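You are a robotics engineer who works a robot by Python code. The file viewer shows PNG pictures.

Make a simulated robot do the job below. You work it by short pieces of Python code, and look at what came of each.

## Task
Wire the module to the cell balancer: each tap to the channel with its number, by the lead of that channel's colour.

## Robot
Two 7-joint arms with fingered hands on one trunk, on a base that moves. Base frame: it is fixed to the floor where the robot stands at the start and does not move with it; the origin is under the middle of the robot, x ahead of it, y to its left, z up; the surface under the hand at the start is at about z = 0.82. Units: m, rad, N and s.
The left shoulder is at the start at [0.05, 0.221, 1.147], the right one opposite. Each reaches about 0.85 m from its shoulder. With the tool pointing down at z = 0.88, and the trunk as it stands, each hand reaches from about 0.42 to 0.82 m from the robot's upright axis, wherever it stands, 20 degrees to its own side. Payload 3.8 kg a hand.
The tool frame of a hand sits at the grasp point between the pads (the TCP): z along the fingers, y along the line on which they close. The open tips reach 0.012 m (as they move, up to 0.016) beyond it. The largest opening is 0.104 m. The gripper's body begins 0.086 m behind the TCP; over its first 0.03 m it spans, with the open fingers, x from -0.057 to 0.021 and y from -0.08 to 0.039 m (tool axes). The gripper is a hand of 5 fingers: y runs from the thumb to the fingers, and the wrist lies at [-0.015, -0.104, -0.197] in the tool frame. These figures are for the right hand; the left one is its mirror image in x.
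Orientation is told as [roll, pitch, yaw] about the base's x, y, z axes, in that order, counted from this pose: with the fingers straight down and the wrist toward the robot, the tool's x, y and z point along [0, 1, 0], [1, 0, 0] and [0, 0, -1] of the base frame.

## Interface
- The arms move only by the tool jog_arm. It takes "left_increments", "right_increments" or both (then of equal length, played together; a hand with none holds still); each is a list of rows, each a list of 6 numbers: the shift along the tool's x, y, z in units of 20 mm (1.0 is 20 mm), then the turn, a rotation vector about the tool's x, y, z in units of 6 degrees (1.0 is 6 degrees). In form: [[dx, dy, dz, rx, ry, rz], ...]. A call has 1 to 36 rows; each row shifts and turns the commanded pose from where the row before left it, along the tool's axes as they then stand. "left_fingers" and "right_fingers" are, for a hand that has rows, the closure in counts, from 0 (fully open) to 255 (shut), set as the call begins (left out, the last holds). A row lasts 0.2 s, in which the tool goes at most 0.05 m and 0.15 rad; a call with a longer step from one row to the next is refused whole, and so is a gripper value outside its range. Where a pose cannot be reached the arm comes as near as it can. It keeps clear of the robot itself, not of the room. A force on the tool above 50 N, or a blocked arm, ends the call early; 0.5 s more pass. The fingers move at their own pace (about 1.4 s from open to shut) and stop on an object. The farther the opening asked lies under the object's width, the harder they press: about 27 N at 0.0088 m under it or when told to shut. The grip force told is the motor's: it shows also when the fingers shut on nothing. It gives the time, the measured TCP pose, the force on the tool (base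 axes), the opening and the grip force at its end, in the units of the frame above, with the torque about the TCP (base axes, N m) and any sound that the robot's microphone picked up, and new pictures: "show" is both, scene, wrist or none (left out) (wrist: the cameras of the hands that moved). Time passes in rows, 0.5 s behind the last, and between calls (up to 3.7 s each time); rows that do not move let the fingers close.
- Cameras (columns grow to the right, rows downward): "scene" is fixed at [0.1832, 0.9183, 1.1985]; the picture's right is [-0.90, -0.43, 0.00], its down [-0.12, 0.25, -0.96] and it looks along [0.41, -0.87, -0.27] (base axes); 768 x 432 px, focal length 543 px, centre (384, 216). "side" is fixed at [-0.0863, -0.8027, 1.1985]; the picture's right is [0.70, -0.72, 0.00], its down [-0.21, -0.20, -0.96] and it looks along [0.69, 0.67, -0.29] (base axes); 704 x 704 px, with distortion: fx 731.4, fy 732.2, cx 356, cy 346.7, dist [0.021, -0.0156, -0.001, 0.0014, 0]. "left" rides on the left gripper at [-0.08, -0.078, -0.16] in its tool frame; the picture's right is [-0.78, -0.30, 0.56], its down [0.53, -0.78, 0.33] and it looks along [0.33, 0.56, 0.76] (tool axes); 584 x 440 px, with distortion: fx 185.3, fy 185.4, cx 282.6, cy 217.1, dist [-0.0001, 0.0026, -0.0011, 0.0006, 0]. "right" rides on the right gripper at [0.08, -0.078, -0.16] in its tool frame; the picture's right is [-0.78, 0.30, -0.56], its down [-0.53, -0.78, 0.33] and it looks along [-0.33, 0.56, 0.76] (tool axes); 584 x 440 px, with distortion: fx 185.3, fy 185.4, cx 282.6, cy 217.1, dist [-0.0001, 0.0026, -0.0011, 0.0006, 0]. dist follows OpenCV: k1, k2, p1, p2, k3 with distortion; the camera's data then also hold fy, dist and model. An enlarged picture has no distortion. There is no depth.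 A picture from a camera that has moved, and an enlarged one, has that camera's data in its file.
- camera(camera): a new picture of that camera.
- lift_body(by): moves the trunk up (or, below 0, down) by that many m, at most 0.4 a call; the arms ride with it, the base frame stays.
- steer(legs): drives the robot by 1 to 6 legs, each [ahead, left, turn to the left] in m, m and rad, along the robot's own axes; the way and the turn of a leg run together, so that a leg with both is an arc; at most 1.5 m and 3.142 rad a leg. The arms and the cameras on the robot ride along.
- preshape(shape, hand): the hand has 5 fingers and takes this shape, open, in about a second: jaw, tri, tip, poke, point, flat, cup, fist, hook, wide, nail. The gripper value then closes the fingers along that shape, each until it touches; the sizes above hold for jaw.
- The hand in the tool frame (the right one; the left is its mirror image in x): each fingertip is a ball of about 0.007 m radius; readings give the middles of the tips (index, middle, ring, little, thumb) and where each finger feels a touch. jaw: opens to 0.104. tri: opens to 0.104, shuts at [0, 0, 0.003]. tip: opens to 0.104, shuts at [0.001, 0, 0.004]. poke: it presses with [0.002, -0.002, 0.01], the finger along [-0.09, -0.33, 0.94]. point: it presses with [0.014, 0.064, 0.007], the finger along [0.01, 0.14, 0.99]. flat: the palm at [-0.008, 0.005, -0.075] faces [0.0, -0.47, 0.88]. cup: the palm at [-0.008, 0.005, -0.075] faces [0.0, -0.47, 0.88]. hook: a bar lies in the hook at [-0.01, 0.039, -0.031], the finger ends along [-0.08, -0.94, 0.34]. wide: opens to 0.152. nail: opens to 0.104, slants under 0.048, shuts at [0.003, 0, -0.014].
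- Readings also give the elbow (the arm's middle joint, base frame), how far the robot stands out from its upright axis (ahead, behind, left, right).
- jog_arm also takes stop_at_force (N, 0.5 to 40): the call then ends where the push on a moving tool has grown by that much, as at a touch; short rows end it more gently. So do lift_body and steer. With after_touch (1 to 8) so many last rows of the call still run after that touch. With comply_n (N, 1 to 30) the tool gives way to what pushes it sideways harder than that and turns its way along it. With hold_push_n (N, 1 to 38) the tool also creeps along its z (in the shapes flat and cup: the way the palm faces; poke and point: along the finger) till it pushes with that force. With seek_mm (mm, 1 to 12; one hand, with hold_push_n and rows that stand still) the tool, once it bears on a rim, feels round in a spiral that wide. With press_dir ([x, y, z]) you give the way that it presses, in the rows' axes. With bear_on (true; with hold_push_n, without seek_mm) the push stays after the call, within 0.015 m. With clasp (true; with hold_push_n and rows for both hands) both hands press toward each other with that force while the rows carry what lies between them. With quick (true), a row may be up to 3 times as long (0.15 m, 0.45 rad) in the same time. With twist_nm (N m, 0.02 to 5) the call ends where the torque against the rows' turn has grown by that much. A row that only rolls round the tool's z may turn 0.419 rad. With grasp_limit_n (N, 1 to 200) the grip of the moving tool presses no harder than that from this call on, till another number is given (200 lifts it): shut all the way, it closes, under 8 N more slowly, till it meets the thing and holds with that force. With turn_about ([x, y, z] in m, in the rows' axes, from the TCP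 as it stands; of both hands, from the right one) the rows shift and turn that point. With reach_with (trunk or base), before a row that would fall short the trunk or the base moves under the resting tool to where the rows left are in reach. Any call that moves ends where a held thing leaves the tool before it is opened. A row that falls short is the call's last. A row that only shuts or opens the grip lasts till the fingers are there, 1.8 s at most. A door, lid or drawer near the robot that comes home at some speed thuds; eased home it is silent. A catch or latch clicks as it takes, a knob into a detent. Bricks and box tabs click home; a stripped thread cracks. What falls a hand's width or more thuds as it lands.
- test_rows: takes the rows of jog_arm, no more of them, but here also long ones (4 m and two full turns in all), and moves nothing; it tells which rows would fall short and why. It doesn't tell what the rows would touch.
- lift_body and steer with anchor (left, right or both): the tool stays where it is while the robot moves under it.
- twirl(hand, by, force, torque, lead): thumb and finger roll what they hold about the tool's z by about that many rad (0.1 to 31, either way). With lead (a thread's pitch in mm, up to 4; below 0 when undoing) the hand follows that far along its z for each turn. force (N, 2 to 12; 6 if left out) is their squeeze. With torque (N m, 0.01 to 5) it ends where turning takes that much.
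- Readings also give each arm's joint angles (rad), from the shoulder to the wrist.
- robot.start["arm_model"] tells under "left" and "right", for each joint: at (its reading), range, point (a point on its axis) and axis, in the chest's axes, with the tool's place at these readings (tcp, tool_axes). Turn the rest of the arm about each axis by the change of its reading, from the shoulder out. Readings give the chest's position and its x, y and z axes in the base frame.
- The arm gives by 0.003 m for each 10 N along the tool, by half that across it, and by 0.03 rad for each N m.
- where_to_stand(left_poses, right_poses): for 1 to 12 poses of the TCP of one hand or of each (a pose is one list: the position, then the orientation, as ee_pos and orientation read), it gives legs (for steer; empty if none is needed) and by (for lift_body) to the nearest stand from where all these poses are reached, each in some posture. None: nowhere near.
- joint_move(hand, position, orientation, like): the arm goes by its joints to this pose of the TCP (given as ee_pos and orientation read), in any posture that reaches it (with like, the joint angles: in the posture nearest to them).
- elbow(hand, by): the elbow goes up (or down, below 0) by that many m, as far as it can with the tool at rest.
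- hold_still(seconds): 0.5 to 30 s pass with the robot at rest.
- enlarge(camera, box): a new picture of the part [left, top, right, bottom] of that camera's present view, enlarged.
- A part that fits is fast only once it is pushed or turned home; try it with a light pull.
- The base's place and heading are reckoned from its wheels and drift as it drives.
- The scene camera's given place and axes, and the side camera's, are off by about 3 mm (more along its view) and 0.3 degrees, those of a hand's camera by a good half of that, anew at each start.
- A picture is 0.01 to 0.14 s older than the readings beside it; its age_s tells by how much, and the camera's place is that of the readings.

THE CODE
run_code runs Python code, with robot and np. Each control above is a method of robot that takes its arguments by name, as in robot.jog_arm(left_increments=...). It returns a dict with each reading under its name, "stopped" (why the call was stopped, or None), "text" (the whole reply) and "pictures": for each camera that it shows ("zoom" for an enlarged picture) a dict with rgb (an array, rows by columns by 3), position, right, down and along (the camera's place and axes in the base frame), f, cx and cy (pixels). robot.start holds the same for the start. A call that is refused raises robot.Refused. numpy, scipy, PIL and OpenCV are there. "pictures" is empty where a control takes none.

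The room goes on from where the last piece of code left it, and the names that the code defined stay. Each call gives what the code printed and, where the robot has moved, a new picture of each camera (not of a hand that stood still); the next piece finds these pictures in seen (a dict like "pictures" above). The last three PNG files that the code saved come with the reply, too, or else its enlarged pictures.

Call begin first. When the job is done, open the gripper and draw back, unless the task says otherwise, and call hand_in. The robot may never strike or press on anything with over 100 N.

Request:
begin()

```text
The code runs in /workdir/runs/start0.
clock: 0.0
left_ee_pos: [0.4878, 0.1367, 1.1689]
left_orientation: [0.0, 0.0, 0.001]
left_wrist_force: [0.3, 0.3, 1.6]
left_torque: [0.0, 0.01, -0.02]
left_opening: 0.1036
left_grip_force: 0.1
left_shape: jaw
left_fingertips: [[-0.006, 0.0584, 0.0034], [0.0109, 0.0602, 0.0039], [0.0279, 0.0599, -0.0001], [0.0434, 0.0567, -0.0186], [-0.0003, -0.059, 0.0023]]
left_joint angles: [1.614, 0.641, -0.763, 1.923, 1.086, -2.011, 0.93]
left_elbow: [0.2998, 0.3786, 1.1427]
right_ee_pos: [0.396, -0.2853, 1.1099]
right_orientation: [-0.001, -0.001, 0.002]
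right_wrist_force: [-0.8, -0.2, 1.0]
right_torque: [0.02, 0.01, -0.01]
right_opening: 0.1035
right_grip_force: 0.0
right_shape: jaw
right_fingertips: [[0.006, 0.0584, 0.0035], [-0.0111, 0.059, 0.0041], [-0.0286, 0.0585, 0.0001], [-0.0431, 0.0568, -0.0191], [0.0, -0.0598, 0.0016]]
right_joint angles: [0.564, 1.775, 0.105, 2.332, 1.632, -1.346, 0.787]
right_elbow: [0.0532, -0.5043, 1.2158]
trunk travel left (down, up): [-0.225, 0.231]
robot x, y, heading: [-0.0027, -0.0021, -0.001]
stands out: [0.563, 0.316, 0.457, 0.581]
chest position: [0.0105, 0.0012, 1.1524]
chest axes: [[0.99, 0.0, -0.141], [0.0, 1.0, 0.0], [0.141, 0.0, 0.99]]
at 0 s; pictures: scene, right, left, side
```

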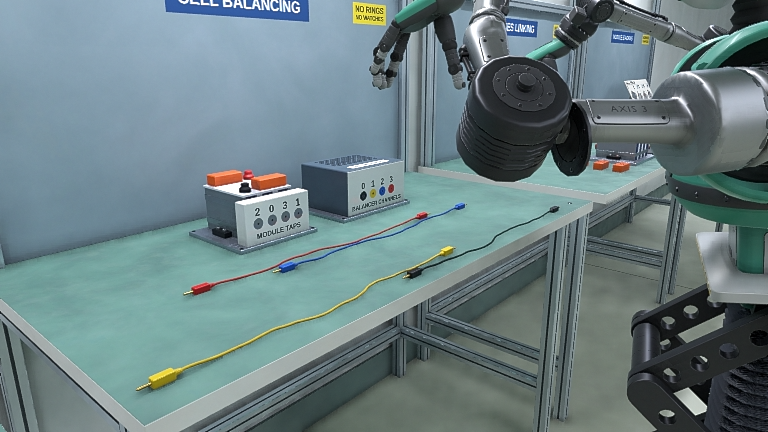

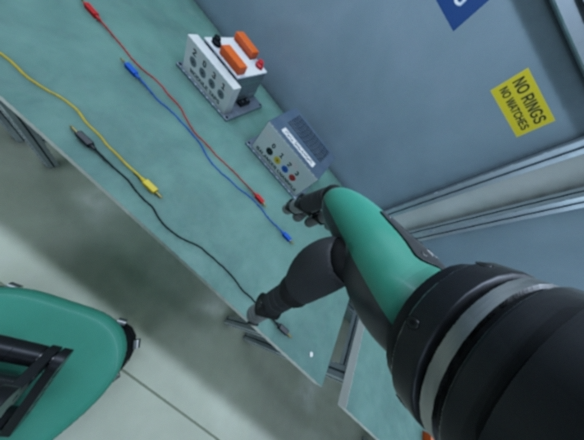

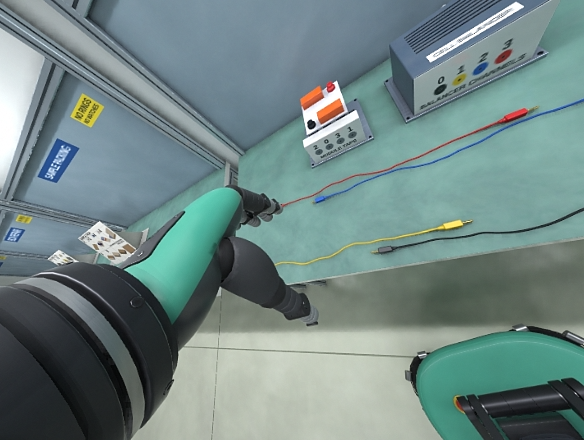

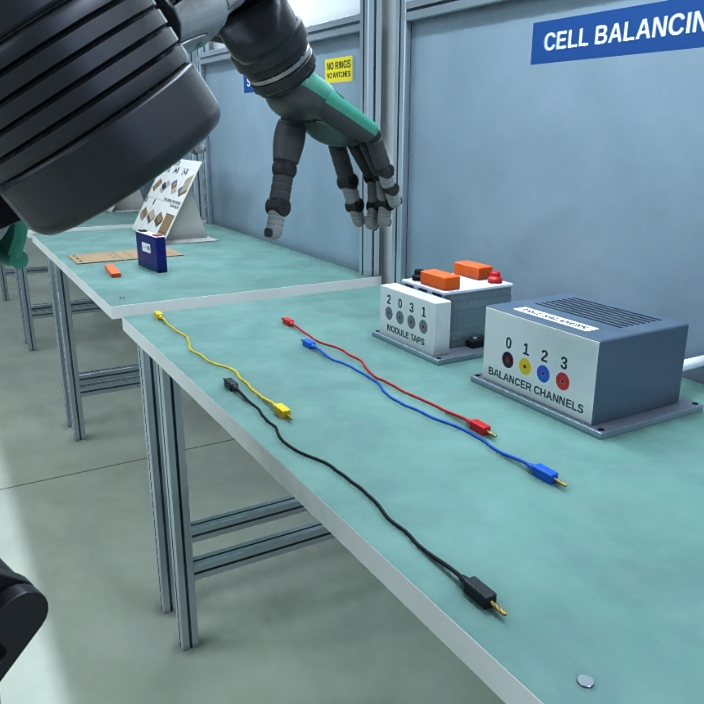

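```python
print(robot.start.keys())
for k,v in robot.start['pictures'].items():
    print(k,{a:(b if a!='rgb' else b.shape) for a,b in v.items()})
print(robot.start['arm_model'])
z1=robot.enlarge(camera='scene',box=[180,150,330,262])
z2=robot.enlarge(camera='side',box=[465,280,705,450])
z3=robot.enlarge(camera='side',box=[365,250,525,380])
print({a:(b if a!='rgb' else b.shape) for a,b in z1['pictures']['zoom'].items()})
```

```text
dict_keys(['stopped', 'text', 'clock', 'left_ee_pos', 'left_orientation', 'left_wrist_force', 'left_torque', 'left_opening', 'left_grip_force', 'left_shape', 'left_fingertips', 'left_joint angles', 'left_elbow', 'right_ee_pos', 'right_orientation', 'right_wrist_force', 'right_torque', 'right_opening', 'right_grip_force', 'right_shape', 'right_fingertips', 'right_joint angles', 'right_elbow', 'trunk travel left (down, up)', 'robot x, y, heading', 'stands out', 'chest position', 'chest axes', 'pictures', 'arm_model'])
scene {'position': array([0.1832, 0.9183, 1.1985]), 'right': array([-0.9043, -0.427 ,  0.    ]), 'down': array([-0.1165,  0.2468, -0.962 ]), 'along': array([ 0.4108, -0.8699, -0.2729]), 'f': 542.7, 'cx': 384.0, 'cy': 216.0, 'age_s': 0.021, 'rgb': (432, 768, 3)}
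right {'position': array([ 0.3194, -0.2064,  1.2698]), 'right': array([ 0.2966, -0.7752,  0.5578]), 'down': array([-0.7768, -0.5355, -0.3313]), 'along': array([ 0.5555, -0.335 , -0.761 ]), 'f': 185.3, 'cx': 282.6, 'cy': 217.1, 'fy': 185.4, 'dist': array([-0.0001,  0.0026, -0.0011,  0.0006,  0.    ]), 'model': 'radial', 'age_s': 0.023, 'rgb': (440, 584, 3)}
left {'position': array([0.4086, 0.0555, 1.3299]), 'right': array([-0.2973, -0.7756, -0.5568]), 'down': array([-0.7768,  0.5356, -0.3313]), 'along': array([ 0.5552,  0.334 , -0.7617]), 'f': 185.3, 'cx': 282.6, 'cy': 217.1, 'fy': 185.4, 'dist': array([-0.0001,  0.0026, -0.0011,  0.0006,  0.    ]), 'model': 'radial', 'age_s': 0.013, 'rgb': (440, 584, 3)}
side {'position': array([-0.0863, -0.8027,  1.1985]), 'right': array([ 0.6956, -0.7184,  0.    ]), 'down': array([-0.2081, -0.2015, -0.9571]), 'along': array([ 0.6876,  0.6658, -0.2896]), 'f': 731.4, 'cx': 356.0, 'cy': 346.7, 'fy': 732.2, 'dist': array([ 0.021 , -0.0156, -0.001 ,  0.0014,  0.    ]), 'model': 'radial', 'age_s': 0.036, 'rgb': (704, 704, 3)}
{'left': {'at': [1.61443, 0.63966, -0.76219, 1.92318, 1.08559, -2.0101, 0.93078], 'range': [[-1.15192, 2.96706], [-0.40143, 2.56563], [-2.56563, 2.56563], [0.03491, 2.51327], [-2.86234, 2.86234], [-2.00713, 2.00713], [-3.00197, 3.00197]], 'point': [[0.0397, 0.1521, 0.0002], [0.0397, 0.2211, 0.0002], [0.1099, 0.2734, 0.0033], [0.285, 0.3791, 0.0324], [0.3196, 0.3138, 0.1126], [0.3375, 0.1519, 0.2649], [0.3764, 0.1519, 0.2261]], 'axis': [[0.0, -1.0, 0.0], [-0.0438, 0.0, 0.999], [-0.8015, -0.5969, -0.0351], [0.4616, -0.5803, -0.6709], [-0.0802, 0.726, -0.6831], [-0.5662, -0.5972, -0.5682], [-0.7084, 0.0001, 0.7058]], 'slides': [False, False, False, False, False, False, False], 'tcp': [0.4687, 0.1369, 0.0844], 'tool_axes':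 [[0.0, 1.0, -0.0001], [0.99, 0.0, 0.141], [0.141, -0.0001, -0.99]]}, 'right': {'at': [0.56339, 1.7743, 0.10437, 2.33089, 1.63188, -1.34547, 0.78679], 'range': [[-1.15192, 2.96706], [-0.40143, 2.56563], [-2.56563, 2.56563], [0.03491, 2.51327], [-2.86234, 2.86234], [-2.00713, 2.00713], [-3.00197, 3.00197]], 'point': [[0.0397, -0.152, 0.0002], [0.0397, -0.2211, 0.0002], [0.0303, -0.3069, 0.0152], [0.0314, -0.5064, 0.0684], [0.1128, -0.4546, 0.1193], [0.2564, -0.3007, 0.1928], [0.2954, -0.3006, 0.154]], 'axis': [[0.0, -1.0, 0.0], [-0.8453, 0.0, -0.5343], [-0.108, -0.9794, 0.1709], [-0.6085, 0.201, 0.7677], [0.6442, 0.6901, 0.3299], [0.4998, -0.7062, 0.5015], [0.7083, 0.0, -0.7059]], 'slides': [False, False, False, False, False, False, False], 'tcp': [0.3876, -0.2856, 0.0123], 'tool_axes': [[0.0001, 1.0, 0.0002], [0.99, -0.0002, 0.1409], [0.1409, 0.0002, -0.99]]}}
Traceback (most recent call last):
  File "code1", line 6, in <module>
    z2=robot.enlarge(camera='side',box=[465,280,705,450])
Refused: 705 is not a number from 0 to 704
at 0 s; pictures: 002_zoom.png
```

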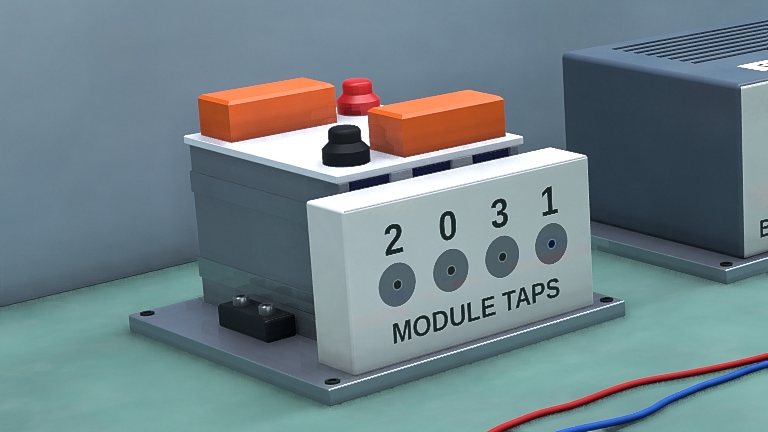

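```python
z2=robot.enlarge(camera='side',box=[470,290,630,450])
z3=robot.enlarge(camera='side',box=[365,255,485,375])
z4=robot.enlarge(camera='scene',box=[290,145,418,217])
for z in (z1,z2,z3,z4):print({a:(b if a!='rgb' else b.shape) for a,b in z['pictures']['zoom'].items()})
```

```text
{'position': array([0.1832, 0.9183, 1.1985]), 'right': array([-0.9043, -0.427 ,  0.    ]), 'down': array([-0.1165,  0.2468, -0.962 ]), 'along': array([ 0.4108, -0.8699, -0.2729]), 'f': 2093.1, 'cx': 881.6, 'cy': 254.6, 'age_s': 0.021, 'rgb': (432, 768, 3)}
{'position': array([-0.0863, -0.8027,  1.1985]), 'right': array([ 0.6956, -0.7184,  0.    ]), 'down': array([-0.2081, -0.2015, -0.9571]), 'along': array([ 0.6876,  0.6658, -0.2896]), 'f': 3224.3, 'cx': -500.5, 'cy': 249.2, 'age_s': 0.036, 'rgb': (704, 704, 3)}
{'position': array([-0.0863, -0.8027,  1.1985]), 'right': array([ 0.6956, -0.7184,  0.    ]), 'down': array([-0.2081, -0.2015, -0.9571]), 'along': array([ 0.6876,  0.6658, -0.2896]), 'f': 4297.6, 'cx': -52.9, 'cy': 537.7, 'age_s': 0.036, 'rgb': (704, 704, 3)}
{'position': array([0.1832, 0.9183, 1.1985]), 'right': array([-0.9043, -0.427 ,  0.    ]), 'down': array([-0.1165,  0.2468, -0.962 ]), 'along': array([ 0.4108, -0.8699, -0.2729]), 'f': 3255.9, 'cx': 564.0, 'cy': 426.0, 'age_s': 0.021, 'rgb': (432, 768, 3)}
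at 0 s; pictures: 003_zoom.png, 004_zoom.png, 005_zoom.png
```

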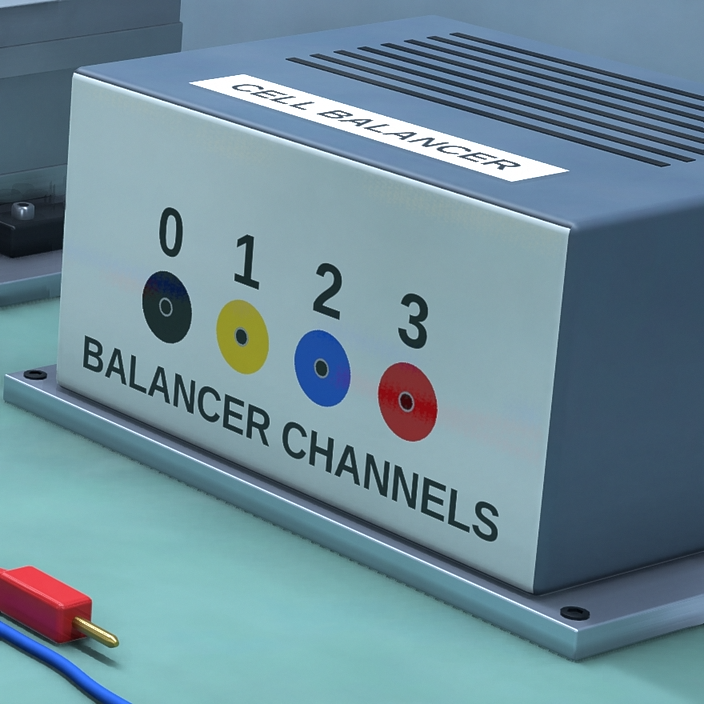

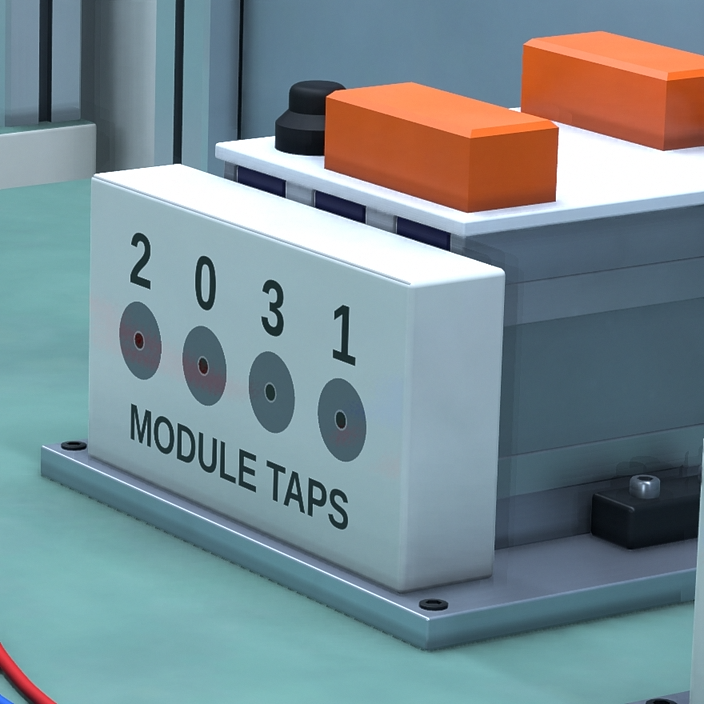

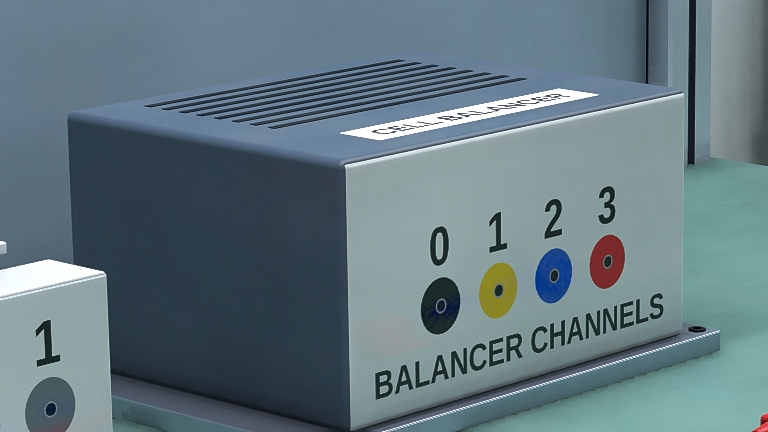

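```python
import cv2
from PIL import Image, ImageDraw
from scipy.spatial.transform import Rotation as Rot
np.set_printoptions(precision=4,suppress=True,linewidth=150)
def ray(p,u,v):
    if 'dist' in p and p['dist'] is not None:
        K=np.array([[p['f'],0,p['cx']],[0,p.get('fy',p['f']),p['cy']],[0,0,1]])
        x,y=cv2.undistortPoints(np.array([[[u,v]]],float),K,np.array(p['dist'],float))[0,0]
    else:
        x=(u-p['cx'])/p['f'];y=(v-p['cy'])/p.get('fy',p['f'])
    d=np.array(p['right'])*x+np.array(p['down'])*y+np.array(p['along'])
    return np.array(p['position']),d/np.linalg.norm(d)
def proj(p,X):
    X=np.atleast_2d(X)-np.array(p['position'])
    C=np.stack([X@p['right'],X@p['down'],X@p['along']],1)
    K=np.array([[p['f'],0,p['cx']],[0,p.get('fy',p['f']),p['cy']],[0,0,1]])
    d=np.array(p['dist'],float) if 'dist' in p else np.zeros(5)
    return cv2.projectPoints(C.astype(float),np.zeros(3),np.zeros(3),K,d)[0][:,0]
def tri(*obs):
    A=np.zeros((3,3));b=np.zeros(3);rs=[]
    for p,u,v in obs:
        o,d=ray(p,u,v);M=np.eye(3)-np.outer(d,d);A+=M;b+=M@o;rs.append((o,M))
    X=np.linalg.solve(A,b)
    return X,[round(float(np.linalg.norm(M@(X-o))),4) for o,M in rs]
def onz(p,u,v,z):
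    o,d=ray(p,u,v);return o+d*(z-o[2])/d[2]
Z1,Z2,Z3,Z4=[z['pictures']['zoom'] for z in (z1,z2,z3,z4)]
tapS=[(397.5,284.5),(451,270),(502,256.5),(552,243.5)];tapD=[(139,340),(203.5,366),(270.5,392),(341,420)]
chS=[(441,305.5),(498.5,290.5),(554,276),(608,261.5)];chD=[(165.5,306.5),(241.5,336.5),(321,368),(406,401)]
for a,b in zip(tapS,tapD):print('tap',tri((Z1,*a),(Z3,*b)))
for a,b in zip(chS,chD):print('ch',tri((Z4,*a),(Z2,*b)))
print('corners',tri((Z4,345,165),(Z2,75,73)),tri((Z4,682,93),(Z2,570,229)),tri((Z4,351,429),(Z2,57,385)),tri((Z4,681,335),(Z2,535,592)))
print('corners',tri((Z1,343,212),(Z3,92,179)),tri((Z1,588,154),(Z3,412,285)),tri((Z1,352,374),(Z3,89,455)),tri((Z1,592,306),(Z3,405,591)))
print('base',tri((Z1,331,405),(Z3,41,476)),tri((Z1,625,316),(Z3,428,649)))
S0=robot.start['pictures']
pl={'redL':((201,289),(288,322)),'redR':((421,216),(480,427)),'blueL':((287,267),(308,344)),'blueR':((460,207),(543,473)),'yelL':((163,378),(159,316)),'yelR':((447,251),(282,411)),'blkL':((414,272),(231,385)),'blkR':((554,209),(479,592))}
for k,(a,b) in pl.items():print(k,tri((S0['scene'],*a),(S0['side'],*b)))
za=robot.enlarge(camera='side',box=[440,550,560,670])
zb=robot.enlarge(camera='scene',box=[110,340,238,412])
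zc=robot.enlarge(camera='side',box=[460,390,580,510])
```

```text
tap (array([0.8813, 0.0511, 0.8735]), [0.0012, 0.0012])
tap (array([0.8716, 0.0164, 0.8735]), [0.0014, 0.0014])
tap (array([ 0.8619, -0.018 ,  0.8736]), [0.0014, 0.0014])
tap (array([ 0.8518, -0.0529,  0.8736]), [0.0014, 0.0014])
ch (array([ 0.7943, -0.2564,  0.874 ]), [0.0016, 0.0016])
ch (array([ 0.7846, -0.2911,  0.8739]), [0.0016, 0.0016])
ch (array([ 0.7748, -0.3256,  0.8739]), [0.0016, 0.0016])
ch (array([ 0.7649, -0.3603,  0.8741]), [0.0016, 0.0016])
corners (array([ 0.8105, -0.2054,  0.9415]), [0.0015, 0.0015]) (array([ 0.7524, -0.4123,  0.9418]), [0.0018, 0.0018]) (array([ 0.8098, -0.2057,  0.8309]), [0.0022, 0.0022]) (array([ 0.7521, -0.4128,  0.8305]), [0.001, 0.001])
corners (array([0.8906, 0.0797, 0.9191]), [0.0018, 0.0018]) (array([ 0.8444, -0.0829,  0.9204]), [0.002, 0.002]) (array([0.8917, 0.0805, 0.8294]), [0.0019, 0.0019]) (array([ 0.8458, -0.0825,  0.8291]), [0.0007, 0.0007])
base (array([0.8905, 0.1003, 0.8186]), [0.0018, 0.0018]) (array([ 0.8343, -0.1004,  0.8189]), [0.0011, 0.0011])
redL (array([0.8326, 0.2753, 0.8242]), [0.001, 0.001])
redR (array([ 0.6582, -0.3067,  0.8251]), [0.0017, 0.0017])
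blueL (array([0.7559, 0.1314, 0.8257]), [0.0019, 0.0019])
blueR (array([ 0.5969, -0.434 ,  0.8254]), [0.0012, 0.0012])
yelL (array([0.68  , 0.5026, 0.8237]), [0.0008, 0.0008])
yelR (array([ 0.5129, -0.0827,  0.8263]), [0.0014, 0.0014])
blkL (array([0.5293, 0.0539, 0.8261]), [0.0022, 0.0022])
blkR (array([ 0.3648, -0.5104,  0.8271]), [0.0023, 0.0023])
at 0 s; pictures: 006_zoom.png, 007_zoom.png, 008_zoom.png
```

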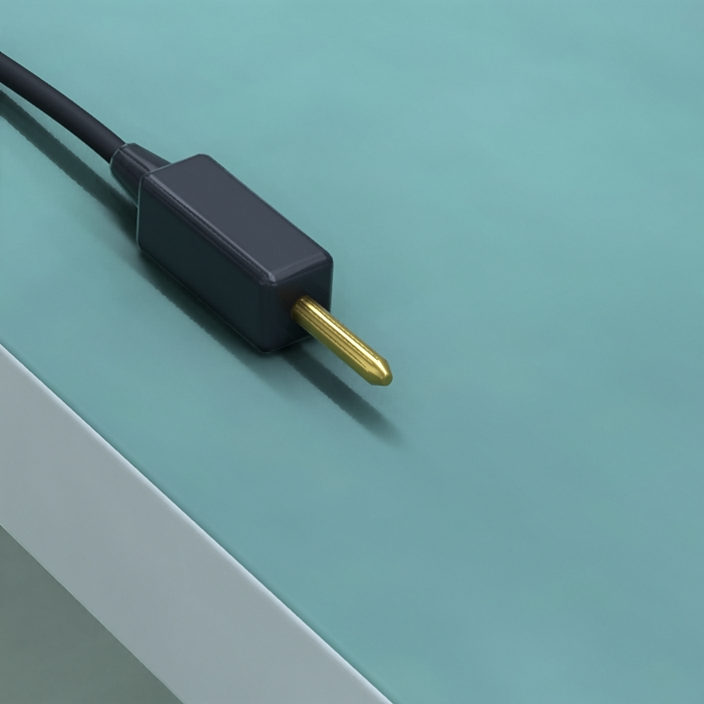

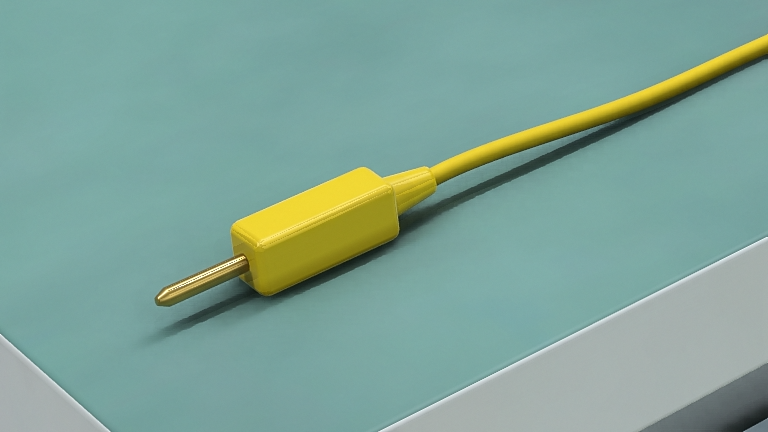

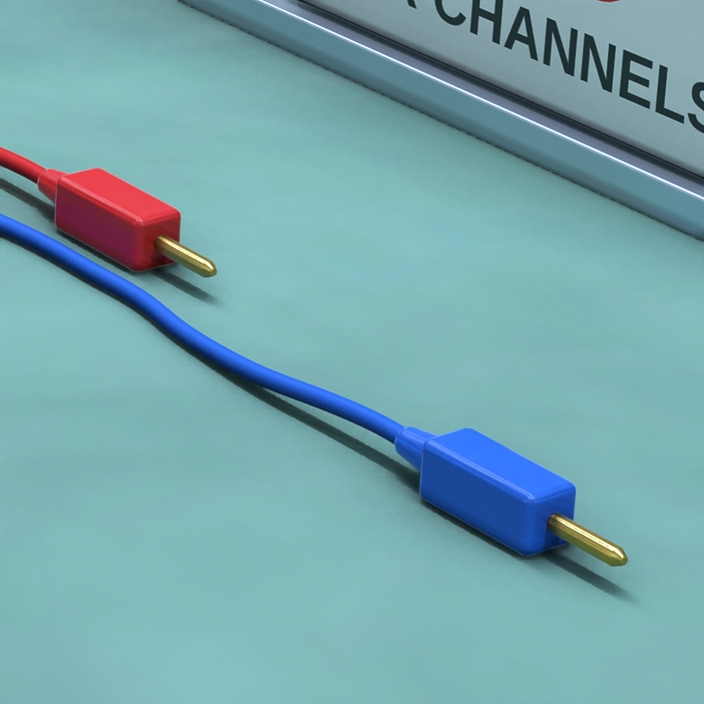

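```python
r=robot.preshape(shape='tri',hand='right');print(r['right_fingertips'])
r=robot.preshape(shape='tip',hand='left');print(r['left_fingertips'])
r=robot.jog_arm(left_increments=[[0]*6]*8,right_increments=[[0]*6]*8,left_fingers=215,right_fingers=215)
print(r['text'])
za=robot.enlarge(camera='side',box=[220,40,440,260])
zb=robot.enlarge(camera='scene',box=[320,0,520,112])
```

```text
[[0.009, 0.0585, 0.0032], [-0.0091, 0.0588, 0.0031], [-0.0253, -0.0071, -0.0525], [-0.0375, -0.0078, -0.0561], [0.0, -0.0598, 0.0016]]
[[-0.0011, 0.0578, 0.003], [0.0091, -0.003, -0.0429], [0.024, -0.0064, -0.0522], [0.0366, -0.0079, -0.0549], [-0.0003, -0.059, 0.0023]]
clock: 5.2
left_ee_pos: [0.4878, 0.1367, 1.1689]
left_orientation: [0.0, 0.0, 0.001]
left_wrist_force: [-0.6, -0.5, -0.5]
left_mean force: [0.09, 0.03, -0.13]
left_torque: [0.02, 0.03, 0.0]
left_opening: 0.0141
left_grip_force: 0.1
left_shape: tip
left_fingertips: [[0.0003, 0.0148, 0.0042], [0.0085, -0.0031, -0.0474], [0.0255, -0.0076, -0.0551], [0.0374, -0.0082, -0.062], [-0.0004, -0.0161, 0.0026]]
left_joint angles: [1.614, 0.641, -0.763, 1.923, 1.086, -2.011, 0.93]
left_elbow: [0.2998, 0.3786, 1.1427]
right_ee_pos: [0.396, -0.2853, 1.1099]
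right_orientation: [-0.001, -0.001, 0.002]
right_wrist_force: [0.3, 0.0, 0.7]
right_mean force: [-0.1, -0.08, -0.04]
right_torque: [-0.02, -0.02, 0.03]
right_opening: 0.0165
right_grip_force: 0.0
right_shape: tri
right_fingertips: [[0.0092, 0.0153, 0.0033], [-0.0086, 0.0161, 0.0039], [-0.0248, -0.0068, -0.0567], [-0.0372, -0.0077, -0.0631], [-0.0001, -0.0159, 0.003]]
right_joint angles: [0.564, 1.775, 0.105, 2.332, 1.632, -1.346, 0.787]
right_elbow: [0.0532, -0.5043, 1.2158]
left joints allow a turn about the tool's z of: [2.443, -1.92]
right joints allow a turn about the tool's z of: [2.443, -2.269]
trunk travel left (down, up): [-0.225, 0.231]
robot x, y, heading: [-0.0027, -0.0021, -0.001]
stands out: [0.529, 0.316, 0.457, 0.581]
chest position: [0.0105, 0.0011, 1.1524]
chest axes: [[0.99, 0.0, -0.141], [0.0, 1.0, 0.0], [0.141, 0.0, 0.99]]
at 5 s; pictures: scene, right, left, side, 012_zoom.png, 013_zoom.png
```

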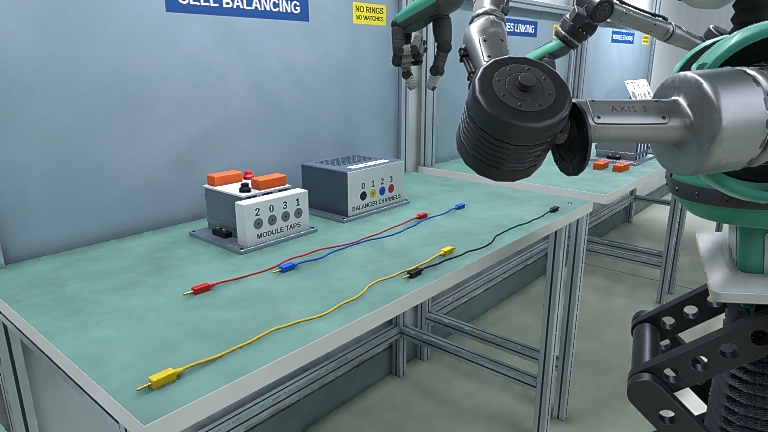

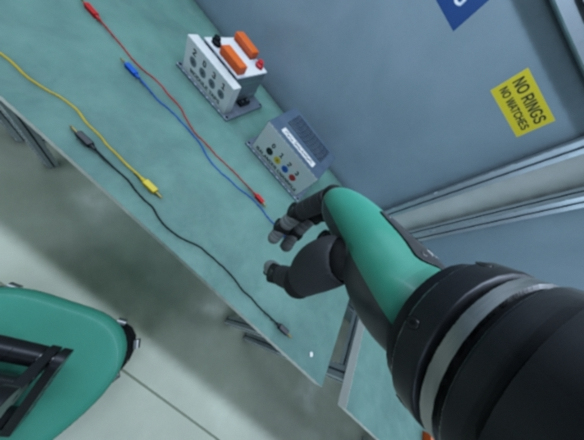

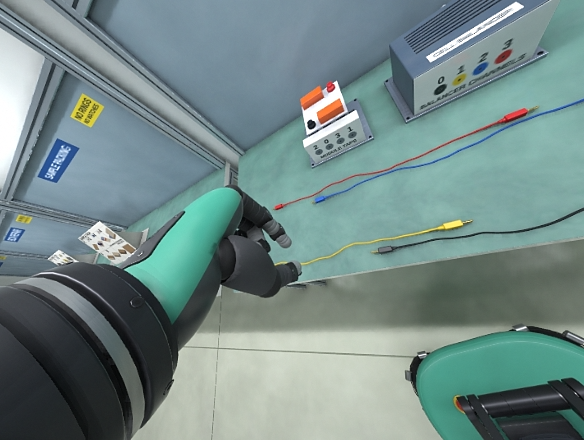

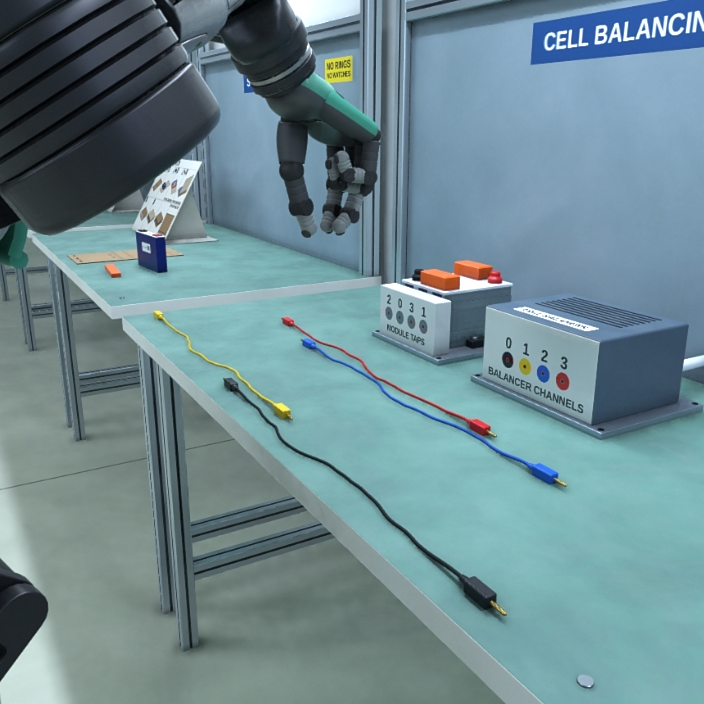

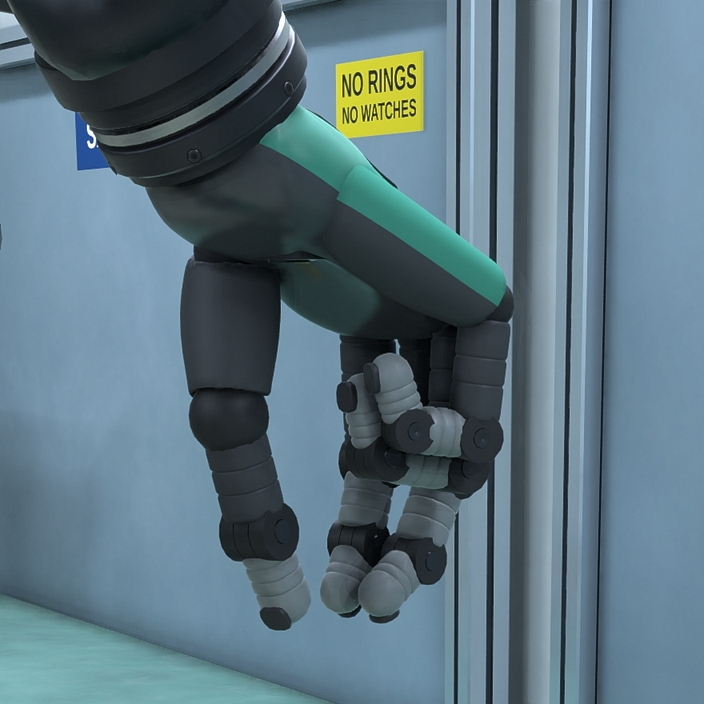

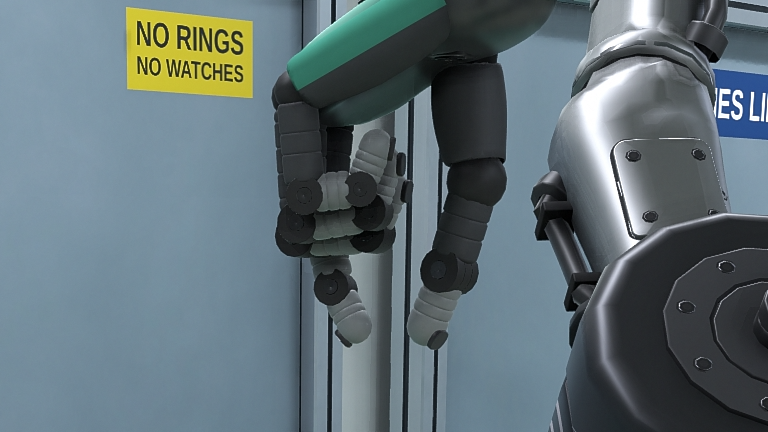

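```python
R0=np.array([[0,1,0],[1,0,0],[0,0,-1]],float).T
def o2R(o):return Rot.from_euler('xyz',o).as_matrix()@R0
def R2o(R):return Rot.from_matrix(R@R0.T).as_euler('xyz')
taps=np.array([tri((Z1,*a),(Z3,*b))[0] for a,b in zip(tapS,tapD)]);chs=np.array([tri((Z4,*a),(Z2,*b))[0] for a,b in zip(chS,chD)])
allp=np.vstack([taps,chs]);d=np.linalg.svd(allp[:,:2]-allp[:,:2].mean(0))[2][0];d=d*np.sign(d[1])
Lv=np.array([d[0],d[1],0]);Nv=np.array([d[1],-d[0],0]);Zv=np.array([0,0,1.])
B=np.stack([Nv,Lv,Zv]);byaw=np.arctan2(Nv[1],Nv[0]);print(np.degrees(byaw));print(allp@B.T)
for k,(a,b) in pl.items():print(k,B@tri((S0['scene'],*a),(S0['side'],*b))[0])
print('edge',B@onz(S0['scene'],143,427,0.82),B@onz(S0['scene'],592,203,0.82),B@onz(S0['side'],123,318,0.82),B@onz(S0['side'],515,703,0.82))
Y=robot.enlarge(camera='scene',box=[110,340,238,412])['pictures']['zoom']
K=robot.enlarge(camera='side',box=[440,550,560,670])['pictures']['zoom']
print('yel top',[B@onz(Y,*q,0.833) for q in [(231,224),(257,245),(393,184),(364,166)]],'bot',[B@onz(Y,*q,0.819) for q in [(266,297),(400,234)]],'pin',[B@onz(Y,*q,0.826) for q in [(155,301),(246,263),(436,176)]])
print('blk top',[B@onz(K,*q,0.834) for q in [(140,177),(207,153),(335,258),(268,286)]],'bot',[B@onz(K,*q,0.820) for q in [(137,248),(265,355)]],'pin',[B@onz(K,*q,0.827) for q in [(389,381),(299,307),(120,155)]])
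def toolR(hand,pin_yaw,tilt):
    # pin (horizontal, heading pin_yaw) lies on the index side; the fingers lean toward the pin by tilt
    a=np.array([np.cos(pin_yaw),np.sin(pin_yaw),0]);z=-Zv*np.cos(tilt)+a*np.sin(tilt);x=a*np.cos(tilt)+Zv*np.sin(tilt)
    if hand=='left':x=-x
    return np.stack([x,np.cross(z,x),z],1)
def pose(p,R):return [float(x) for x in list(p)+list(R2o(R))]
T=np.radians(10)
for nm,ps in [('tapR',[pose(t-Nv*0.018,toolR('right',byaw,T)) for t in taps])]:
    print(ps);print(robot.where_to_stand(right_poses=ps)['text'])
ps=[pose(t-Nv*0.018,toolR('left',byaw,T)) for t in chs];print(robot.where_to_stand(left_poses=ps)['text'])
```

```text
-15.793743559705728
[[ 0.8341  0.2891  0.8735]
 [ 0.8342  0.253   0.8735]
 [ 0.8343  0.2173  0.8736]
 [ 0.834   0.1809  0.8736]
 [ 0.8341 -0.0306  0.874 ]
 [ 0.8343 -0.0666  0.8739]
 [ 0.8342 -0.1024  0.8739]
 [ 0.8341 -0.1385  0.8741]]
redL [0.7263 0.4916 0.8242]
redR [ 0.7168 -0.116   0.8251]
blueL [0.6916 0.3322 0.8257]
blueR [ 0.6925 -0.2551  0.8254]
yelL [0.5175 0.6687 0.8237]
yelR [0.516  0.06   0.8263]
blkL [0.4946 0.1959 0.8261]
blkR [ 0.4899 -0.3918  0.8271]
edge [0.4513 0.7267 0.82  ] [ 0.4526 -0.5541  0.82  ] [0.4517 0.7008 0.82  ] [ 0.4352 -0.4956  0.82  ]
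yel top [array([0.5188, 0.6857, 0.833 ]), array([0.5076, 0.6859, 0.833 ]), array([0.508 , 0.6568, 0.833 ]), array([0.5189, 0.6573, 0.833 ])] bot [array([0.5107, 0.6842, 0.819 ]), array([0.5115, 0.6549, 0.819 ])] pin [array([0.5151, 0.7038, 0.826 ]), array([0.5143, 0.6857, 0.826 ]), array([0.5152, 0.644 , 0.826 ])]
blk top [array([ 0.4798, -0.382 ,  0.834 ]), array([ 0.4917, -0.3822,  0.834 ]), array([ 0.4913, -0.4105,  0.834 ]), array([ 0.4793, -0.4107,  0.834 ])] bot [array([ 0.4819, -0.3795,  0.82  ]), array([ 0.4821, -0.4078,  0.82  ])] pin [array([ 0.4866, -0.4277,  0.827 ]), array([ 0.4865, -0.4092,  0.827 ]), array([ 0.4872, -0.3682,  0.827 ])]
[[0.8639466310767199, 0.05604625291893029, 0.8735181106188067, 0.17453292519943275, 0.0, -1.846449153127411], [0.854293689822023, 0.021334228036868116, 0.8735035099150604, 0.17453292519943275, 0.0, -1.846449153127411], [0.8446171083806286, -0.013103972127123739, 0.8735836496036484, 0.17453292519943275, 0.0, -1.846449153127411], [0.8344587013719363, -0.04804743938811311, 0.8736350356993925, 0.17453292519943275, 0.0, -1.846449153127411]]
legs: [[0.3, 0.225, 0.0]]
by: -0.1
legs: [[0.3, -0.3, 0.0]]
by: -0.1
at 5 s; pictures: scene, side, 015_zoom.png, 016_zoom.png
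```

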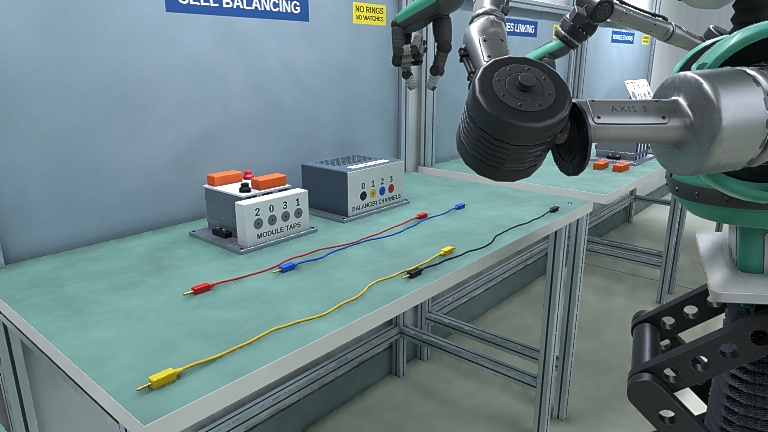

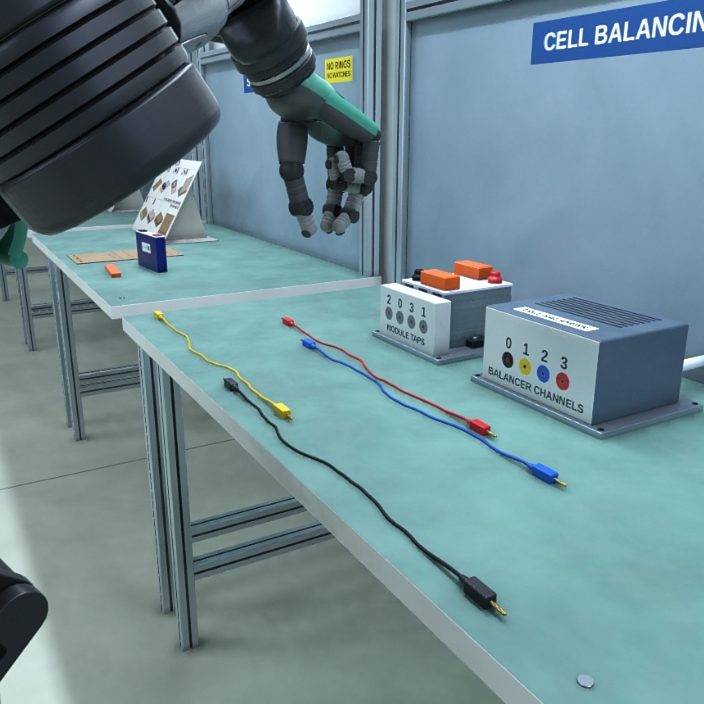

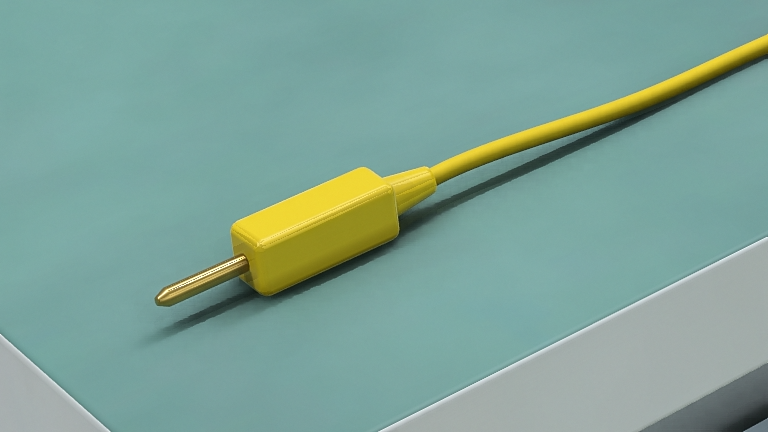

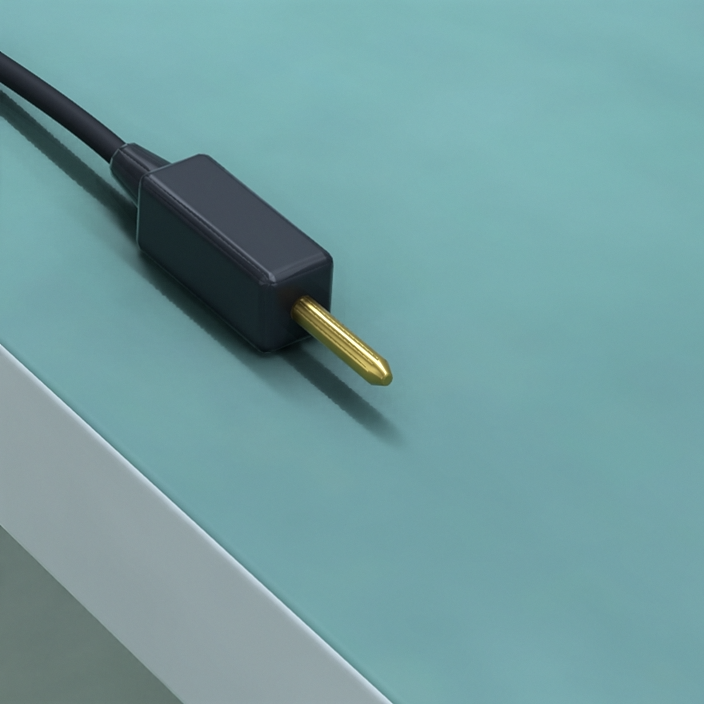

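```python
from scipy.optimize import least_squares
AM=robot.start['arm_model']
def fk(hand,q,full=False):
    m=AM[hand];R=np.eye(3);t=np.zeros(3);pts=[]
    for i in range(7):
        p=np.array(m['point'][i]);a=np.array(m['axis'][i]);a=a/np.linalg.norm(a)
        pts.append(R@p+t)
        Ri=Rot.from_rotvec(a*(q[i]-m['at'][i])).as_matrix()
        t=R@(p-Ri@p)+t;R=R@Ri
    P=R@np.array(m['tcp'])+t;Rt=R@np.array(m['tool_axes']).T
    return (P,Rt,np.array(pts)) if full else (P,Rt)
s=robot.start
for h in('left','right'):
    P,Rt,pts=fk(h,s[h+'_joint angles'],True)
    for C in (np.array(s['chest axes']),np.array(s['chest axes']).T):
        print(h,C@P+s['chest position'],s[h+'_ee_pos'],C@pts[3]+s['chest position'],s[h+'_elbow'],(C@Rt).round(2).tolist())
    print((pts-P)@Rt)
print(robot.camera(camera='scene').keys())
```

```text
left [0.4628 0.1388 1.3015] [0.4878, 0.1367, 1.1689] [0.2879 0.3806 1.2245] [0.2998, 0.3786, 1.1427] [[-0.0, 0.96, 0.28], [1.0, 0.0, 0.0], [0.0, 0.28, -0.96]]
left [0.4864 0.1388 1.1693] [0.4878, 0.1367, 1.1689] [0.297  0.3806 1.1442] [0.2998, 0.3786, 1.1427] [[-0.0, 1.0, -0.0], [1.0, 0.0, 0.0], [0.0, -0.0, -1.0]]
[[ 0.0149 -0.4365  0.0231]
 [ 0.0839 -0.4365  0.0232]
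 [ 0.1362 -0.3665  0.03  ]
 [ 0.2419 -0.1891  0.0258]
 [ 0.1767 -0.1436 -0.0488]
 [ 0.015  -0.1044 -0.1972]
 [ 0.015  -0.0714 -0.1533]]
right [ 0.3922 -0.2843  1.2194] [0.396, -0.2853, 1.1099] [ 0.0318 -0.5052  1.2247] [0.0532, -0.5043, 1.2158] [[0.0, 0.96, 0.28], [1.0, 0.0, -0.0], [-0.0, 0.28, -0.96]]
right [ 0.3957 -0.2843  1.1101] [0.396, -0.2853, 1.1099] [ 0.0511 -0.5052  1.2159] [0.0532, -0.5043, 1.2158] [[-0.0, 1.0, 0.0], [1.0, 0.0, -0.0], [-0.0, 0.0, -1.0]]
[[ 0.1335 -0.3458 -0.0372]
 [ 0.0644 -0.3458 -0.0371]
 [-0.0214 -0.353  -0.0532]
 [-0.2209 -0.3446 -0.1056]
 [-0.1691 -0.2569 -0.1446]
 [-0.0151 -0.1045 -0.1972]
 [-0.015  -0.0713 -0.1533]]
dict_keys(['stopped', 'text', 'taken', 'pictures'])
at 5 s; pictures: none, as the robot has not moved
```

```python
def chest_of(r):return np.array(r['chest position']),np.array(r['chest axes']).T
def chest_at(u,v,yaw,dz=0,bow=0.1415,fw=0.013):
    Rb=Rot.from_euler('z',byaw+yaw).as_matrix()
    return Nv*u+Lv*v+Rb@np.array([fw,0,0])+Zv*(1.1524+dz),Rb@Rot.from_euler('y',bow).as_matrix()
def ik(hand,P,R,ch,q0=None,w=0.01,n=1):
    cp,C=ch;Pc=C.T@(P-cp);Rc=C.T@R;rg=np.array(AM[hand]['range']);mid=rg.mean(1);hw=(rg[:,1]-rg[:,0])/2
    best=None;rs=np.random.RandomState(0)
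    for k in range(n):
        x0=np.array(q0,float) if (q0 is not None and k==0) else mid+hw*rs.uniform(-.6,.6,7)
        def f(q):
            p,r_=fk(hand,q);return np.r_[(p-Pc)*10,Rot.from_matrix(r_@Rc.T).as_rotvec()*2,w*((q-mid)/hw)**3]
        o=least_squares(f,np.clip(x0,rg[:,0]+1e-3,rg[:,1]-1e-3),bounds=(rg[:,0],rg[:,1]),max_nfev=60)
        if best is None or o.cost<best.cost:best=o
    q=best.x;p,r_,pts=fk(hand,q,True)
    return q,round(float(np.linalg.norm(p-Pc)),4),round(float(np.min(hw-abs(q-mid))),2),B@(C@pts[3]+cp)
import time;t0=time.time()
P=taps[1]-Nv*0.016;R=toolR('right',byaw,T)
for u in (0.1,0.2):
  for v in (0.2,0.35,0.5):
    for yaw in (0,0.4):
      for dz in (0,):
        print(u,v,yaw,dz,*ik('right',P,R,chest_at(u,v,yaw,dz),n=3))
print(time.time()-t0)
```

```text
0.1 0.2 0 0 [ 1.5659 -0.4014 -1.562   0.2521  0.8498 -1.4805  2.2927] 0.0487 0.0 [0.4069 0.1201 1.1099]
0.1 0.2 0.4 0 [ 1.4789 -0.1784  0.1217  0.1924 -0.7918 -1.6968  2.1432] 0.0074 0.16 [0.4798 0.1729 1.109 ]
0.1 0.35 0 0 [ 1.4663 -0.3474 -0.0246  0.1919 -0.7147 -1.5149  1.985 ] 0.0184 0.05 [0.4256 0.2289 1.109 ]
0.1 0.35 0.4 0 [ 1.0698 -0.1109  0.3112  0.9918 -1.0126 -1.7865  1.6434] 0.0 0.22 [0.4555 0.2855 0.9951]
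0.1 0.5 0 0 [ 1.5358 -0.0316 -1.1385  0.1948  0.4403 -1.4774  1.9001] 0.0021 0.16 [0.441  0.3149 1.1083]
0.1 0.5 0.4 0 [ 0.9993 -0.0304  0.5974  1.2191 -1.094  -1.6159  1.3176] 0.0 0.37 [0.4558 0.4019 0.9743]
0.2 0.2 0 0 [ 1.5548 -0.4014 -1.5687  0.4173  0.8923 -1.7689  2.4113] 0.0121 0.0 [0.5064 0.1201 1.1069]
0.2 0.2 0.4 0 [ 1.7439  0.2979 -1.8954  1.1088  1.3633 -1.8537  2.8088] 0.0 0.15 [0.622  0.0744 1.1469]
0.2 0.35 0 0 [ 1.6365  0.1193 -1.7173  1.0131  1.0671 -1.8175  2.5064] 0.0 0.19 [0.5445 0.1231 1.1207]
0.2 0.35 0.4 0 [ 0.7244 -0.2213  0.1864  1.5663 -1.0619 -1.9571  1.485 ] 0.0 0.05 [0.4789 0.2916 0.9242]
0.2 0.5 0 0 [ 1.3879  0.5252 -1.3104  1.3037  0.6747 -1.8903  2.2649] 0.0 0.12 [0.5078 0.1572 1.0693]
0.2 0.5 0.4 0 [ 0.6747 -0.1245  0.4823  1.7471 -1.0178 -1.7857  1.181 ] 0.0 0.22 [0.4828 0.4041 0.9094]
5.421236515045166
at 5 s; pictures: none, as the robot has not moved
```

```python
def ony(p,u,v,y):
    o,d=ray(p,u,v);return o+d*(y-o[1])/d[1]
for q in [(632,330),(632,390),(696,235),(705,300),(668,190),(660,90)]:print(q,ony(S0['scene'],*q,0.0),ony(S0['scene'],*q,0.08))
print('side knee',ony(S0['side'],48,610,0.0),ony(S0['side'],48,610,-0.08))
print('base',[onz(S0['left'],*q,0.2) for q in [(413,375),(425,355),(470,338),(520,328),(425,420)]])
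print('apron',[ (lambda o,d:B@(o+d*(0.475-Nv@o)/(Nv@d)))(*ray(S0['scene'],*q)) for q in [(400,318),(400,330),(400,305)]])
r=robot.lift_body(by=0.1)
print(r['text'])
```

```text
(632, 330) [0.1588 0.     0.768 ] [0.1609 0.08   0.8055]
(632, 390) [ 0.1461 -0.      0.657 ] [0.1494 0.08   0.7042]
(696, 235) [0.0893 0.     0.9441] [0.0975 0.08   0.9663]
(705, 300) [0.0628 0.     0.8413] [0.0733 0.08   0.8724]
(668, 190) [ 0.136 -0.     1.01 ] [0.1401 0.08   1.0265]
(660, 90) [0.1655 0.     1.1587] [0.167  0.08   1.1622]
side knee [0.2011 0.     0.631 ] [ 0.1725 -0.08    0.6876]
base [array([0.1611, 0.2492, 0.2   ]), array([0.2118, 0.1642, 0.2   ]), array([ 0.2256, -0.0161,  0.2   ]), array([ 0.2163, -0.1689,  0.2   ]), array([0.0306, 0.2936, 0.2   ])]
apron [array([0.475 , 0.2612, 0.7664]), array([0.475 , 0.2609, 0.743 ]), array([0.475 , 0.2615, 0.7914])]
clock: 6.9
left_ee_pos: [0.4892, 0.1364, 1.2671]
left_orientation: [0.002, 0.005, 0.001]
left_wrist_force: [-0.3, 0.5, -1.6]
left_torque: [-0.03, -0.06, 0.01]
left_opening: 0.0141
left_grip_force: 0.1
left_shape: tip
left_fingertips: [[0.0003, 0.0148, 0.0042], [0.0085, -0.0031, -0.0474], [0.0255, -0.0076, -0.0551], [0.0374, -0.0082, -0.062], [-0.0004, -0.0161, 0.0026]]
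left_joint angles: [1.463, 0.565, -0.712, 1.834, 0.97, -2.012, 0.838]
left_elbow: [0.2797, 0.3602, 1.2345]
right_ee_pos: [0.3982, -0.2857, 1.2079]
right_orientation: [0.003, -0.001, -0.001]
right_wrist_force: [0.6, 0.1, -0.3]
right_torque: [-0.01, 0.01, -0.01]
right_opening: 0.0165
right_grip_force: 0.1
right_shape: tri
right_fingertips: [[0.0092, 0.0153, 0.0033], [-0.0086, 0.0161, 0.0039], [-0.0248, -0.0068, -0.0567], [-0.0372, -0.0077, -0.0631], [-0.0001, -0.0159, 0.003]]
right_joint angles: [0.244, 1.873, 0.236, 2.26, 1.641, -1.218, 0.782]
right_elbow: [0.0346, -0.4973, 1.3489]
trunk travel left (down, up): [-0.325, 0.131]
robot x, y, heading: [-0.0027, -0.0021, -0.001]
stands out: [0.531, 0.316, 0.439, 0.575]
chest position: [-0.0147, 0.0003, 1.2537]
chest axes: [[0.9988, 0.0, -0.0482], [0.0, 1.0, 0.0001], [0.0482, -0.0001, 0.9988]]
at 7 s; pictures: scene, right, left, side
```

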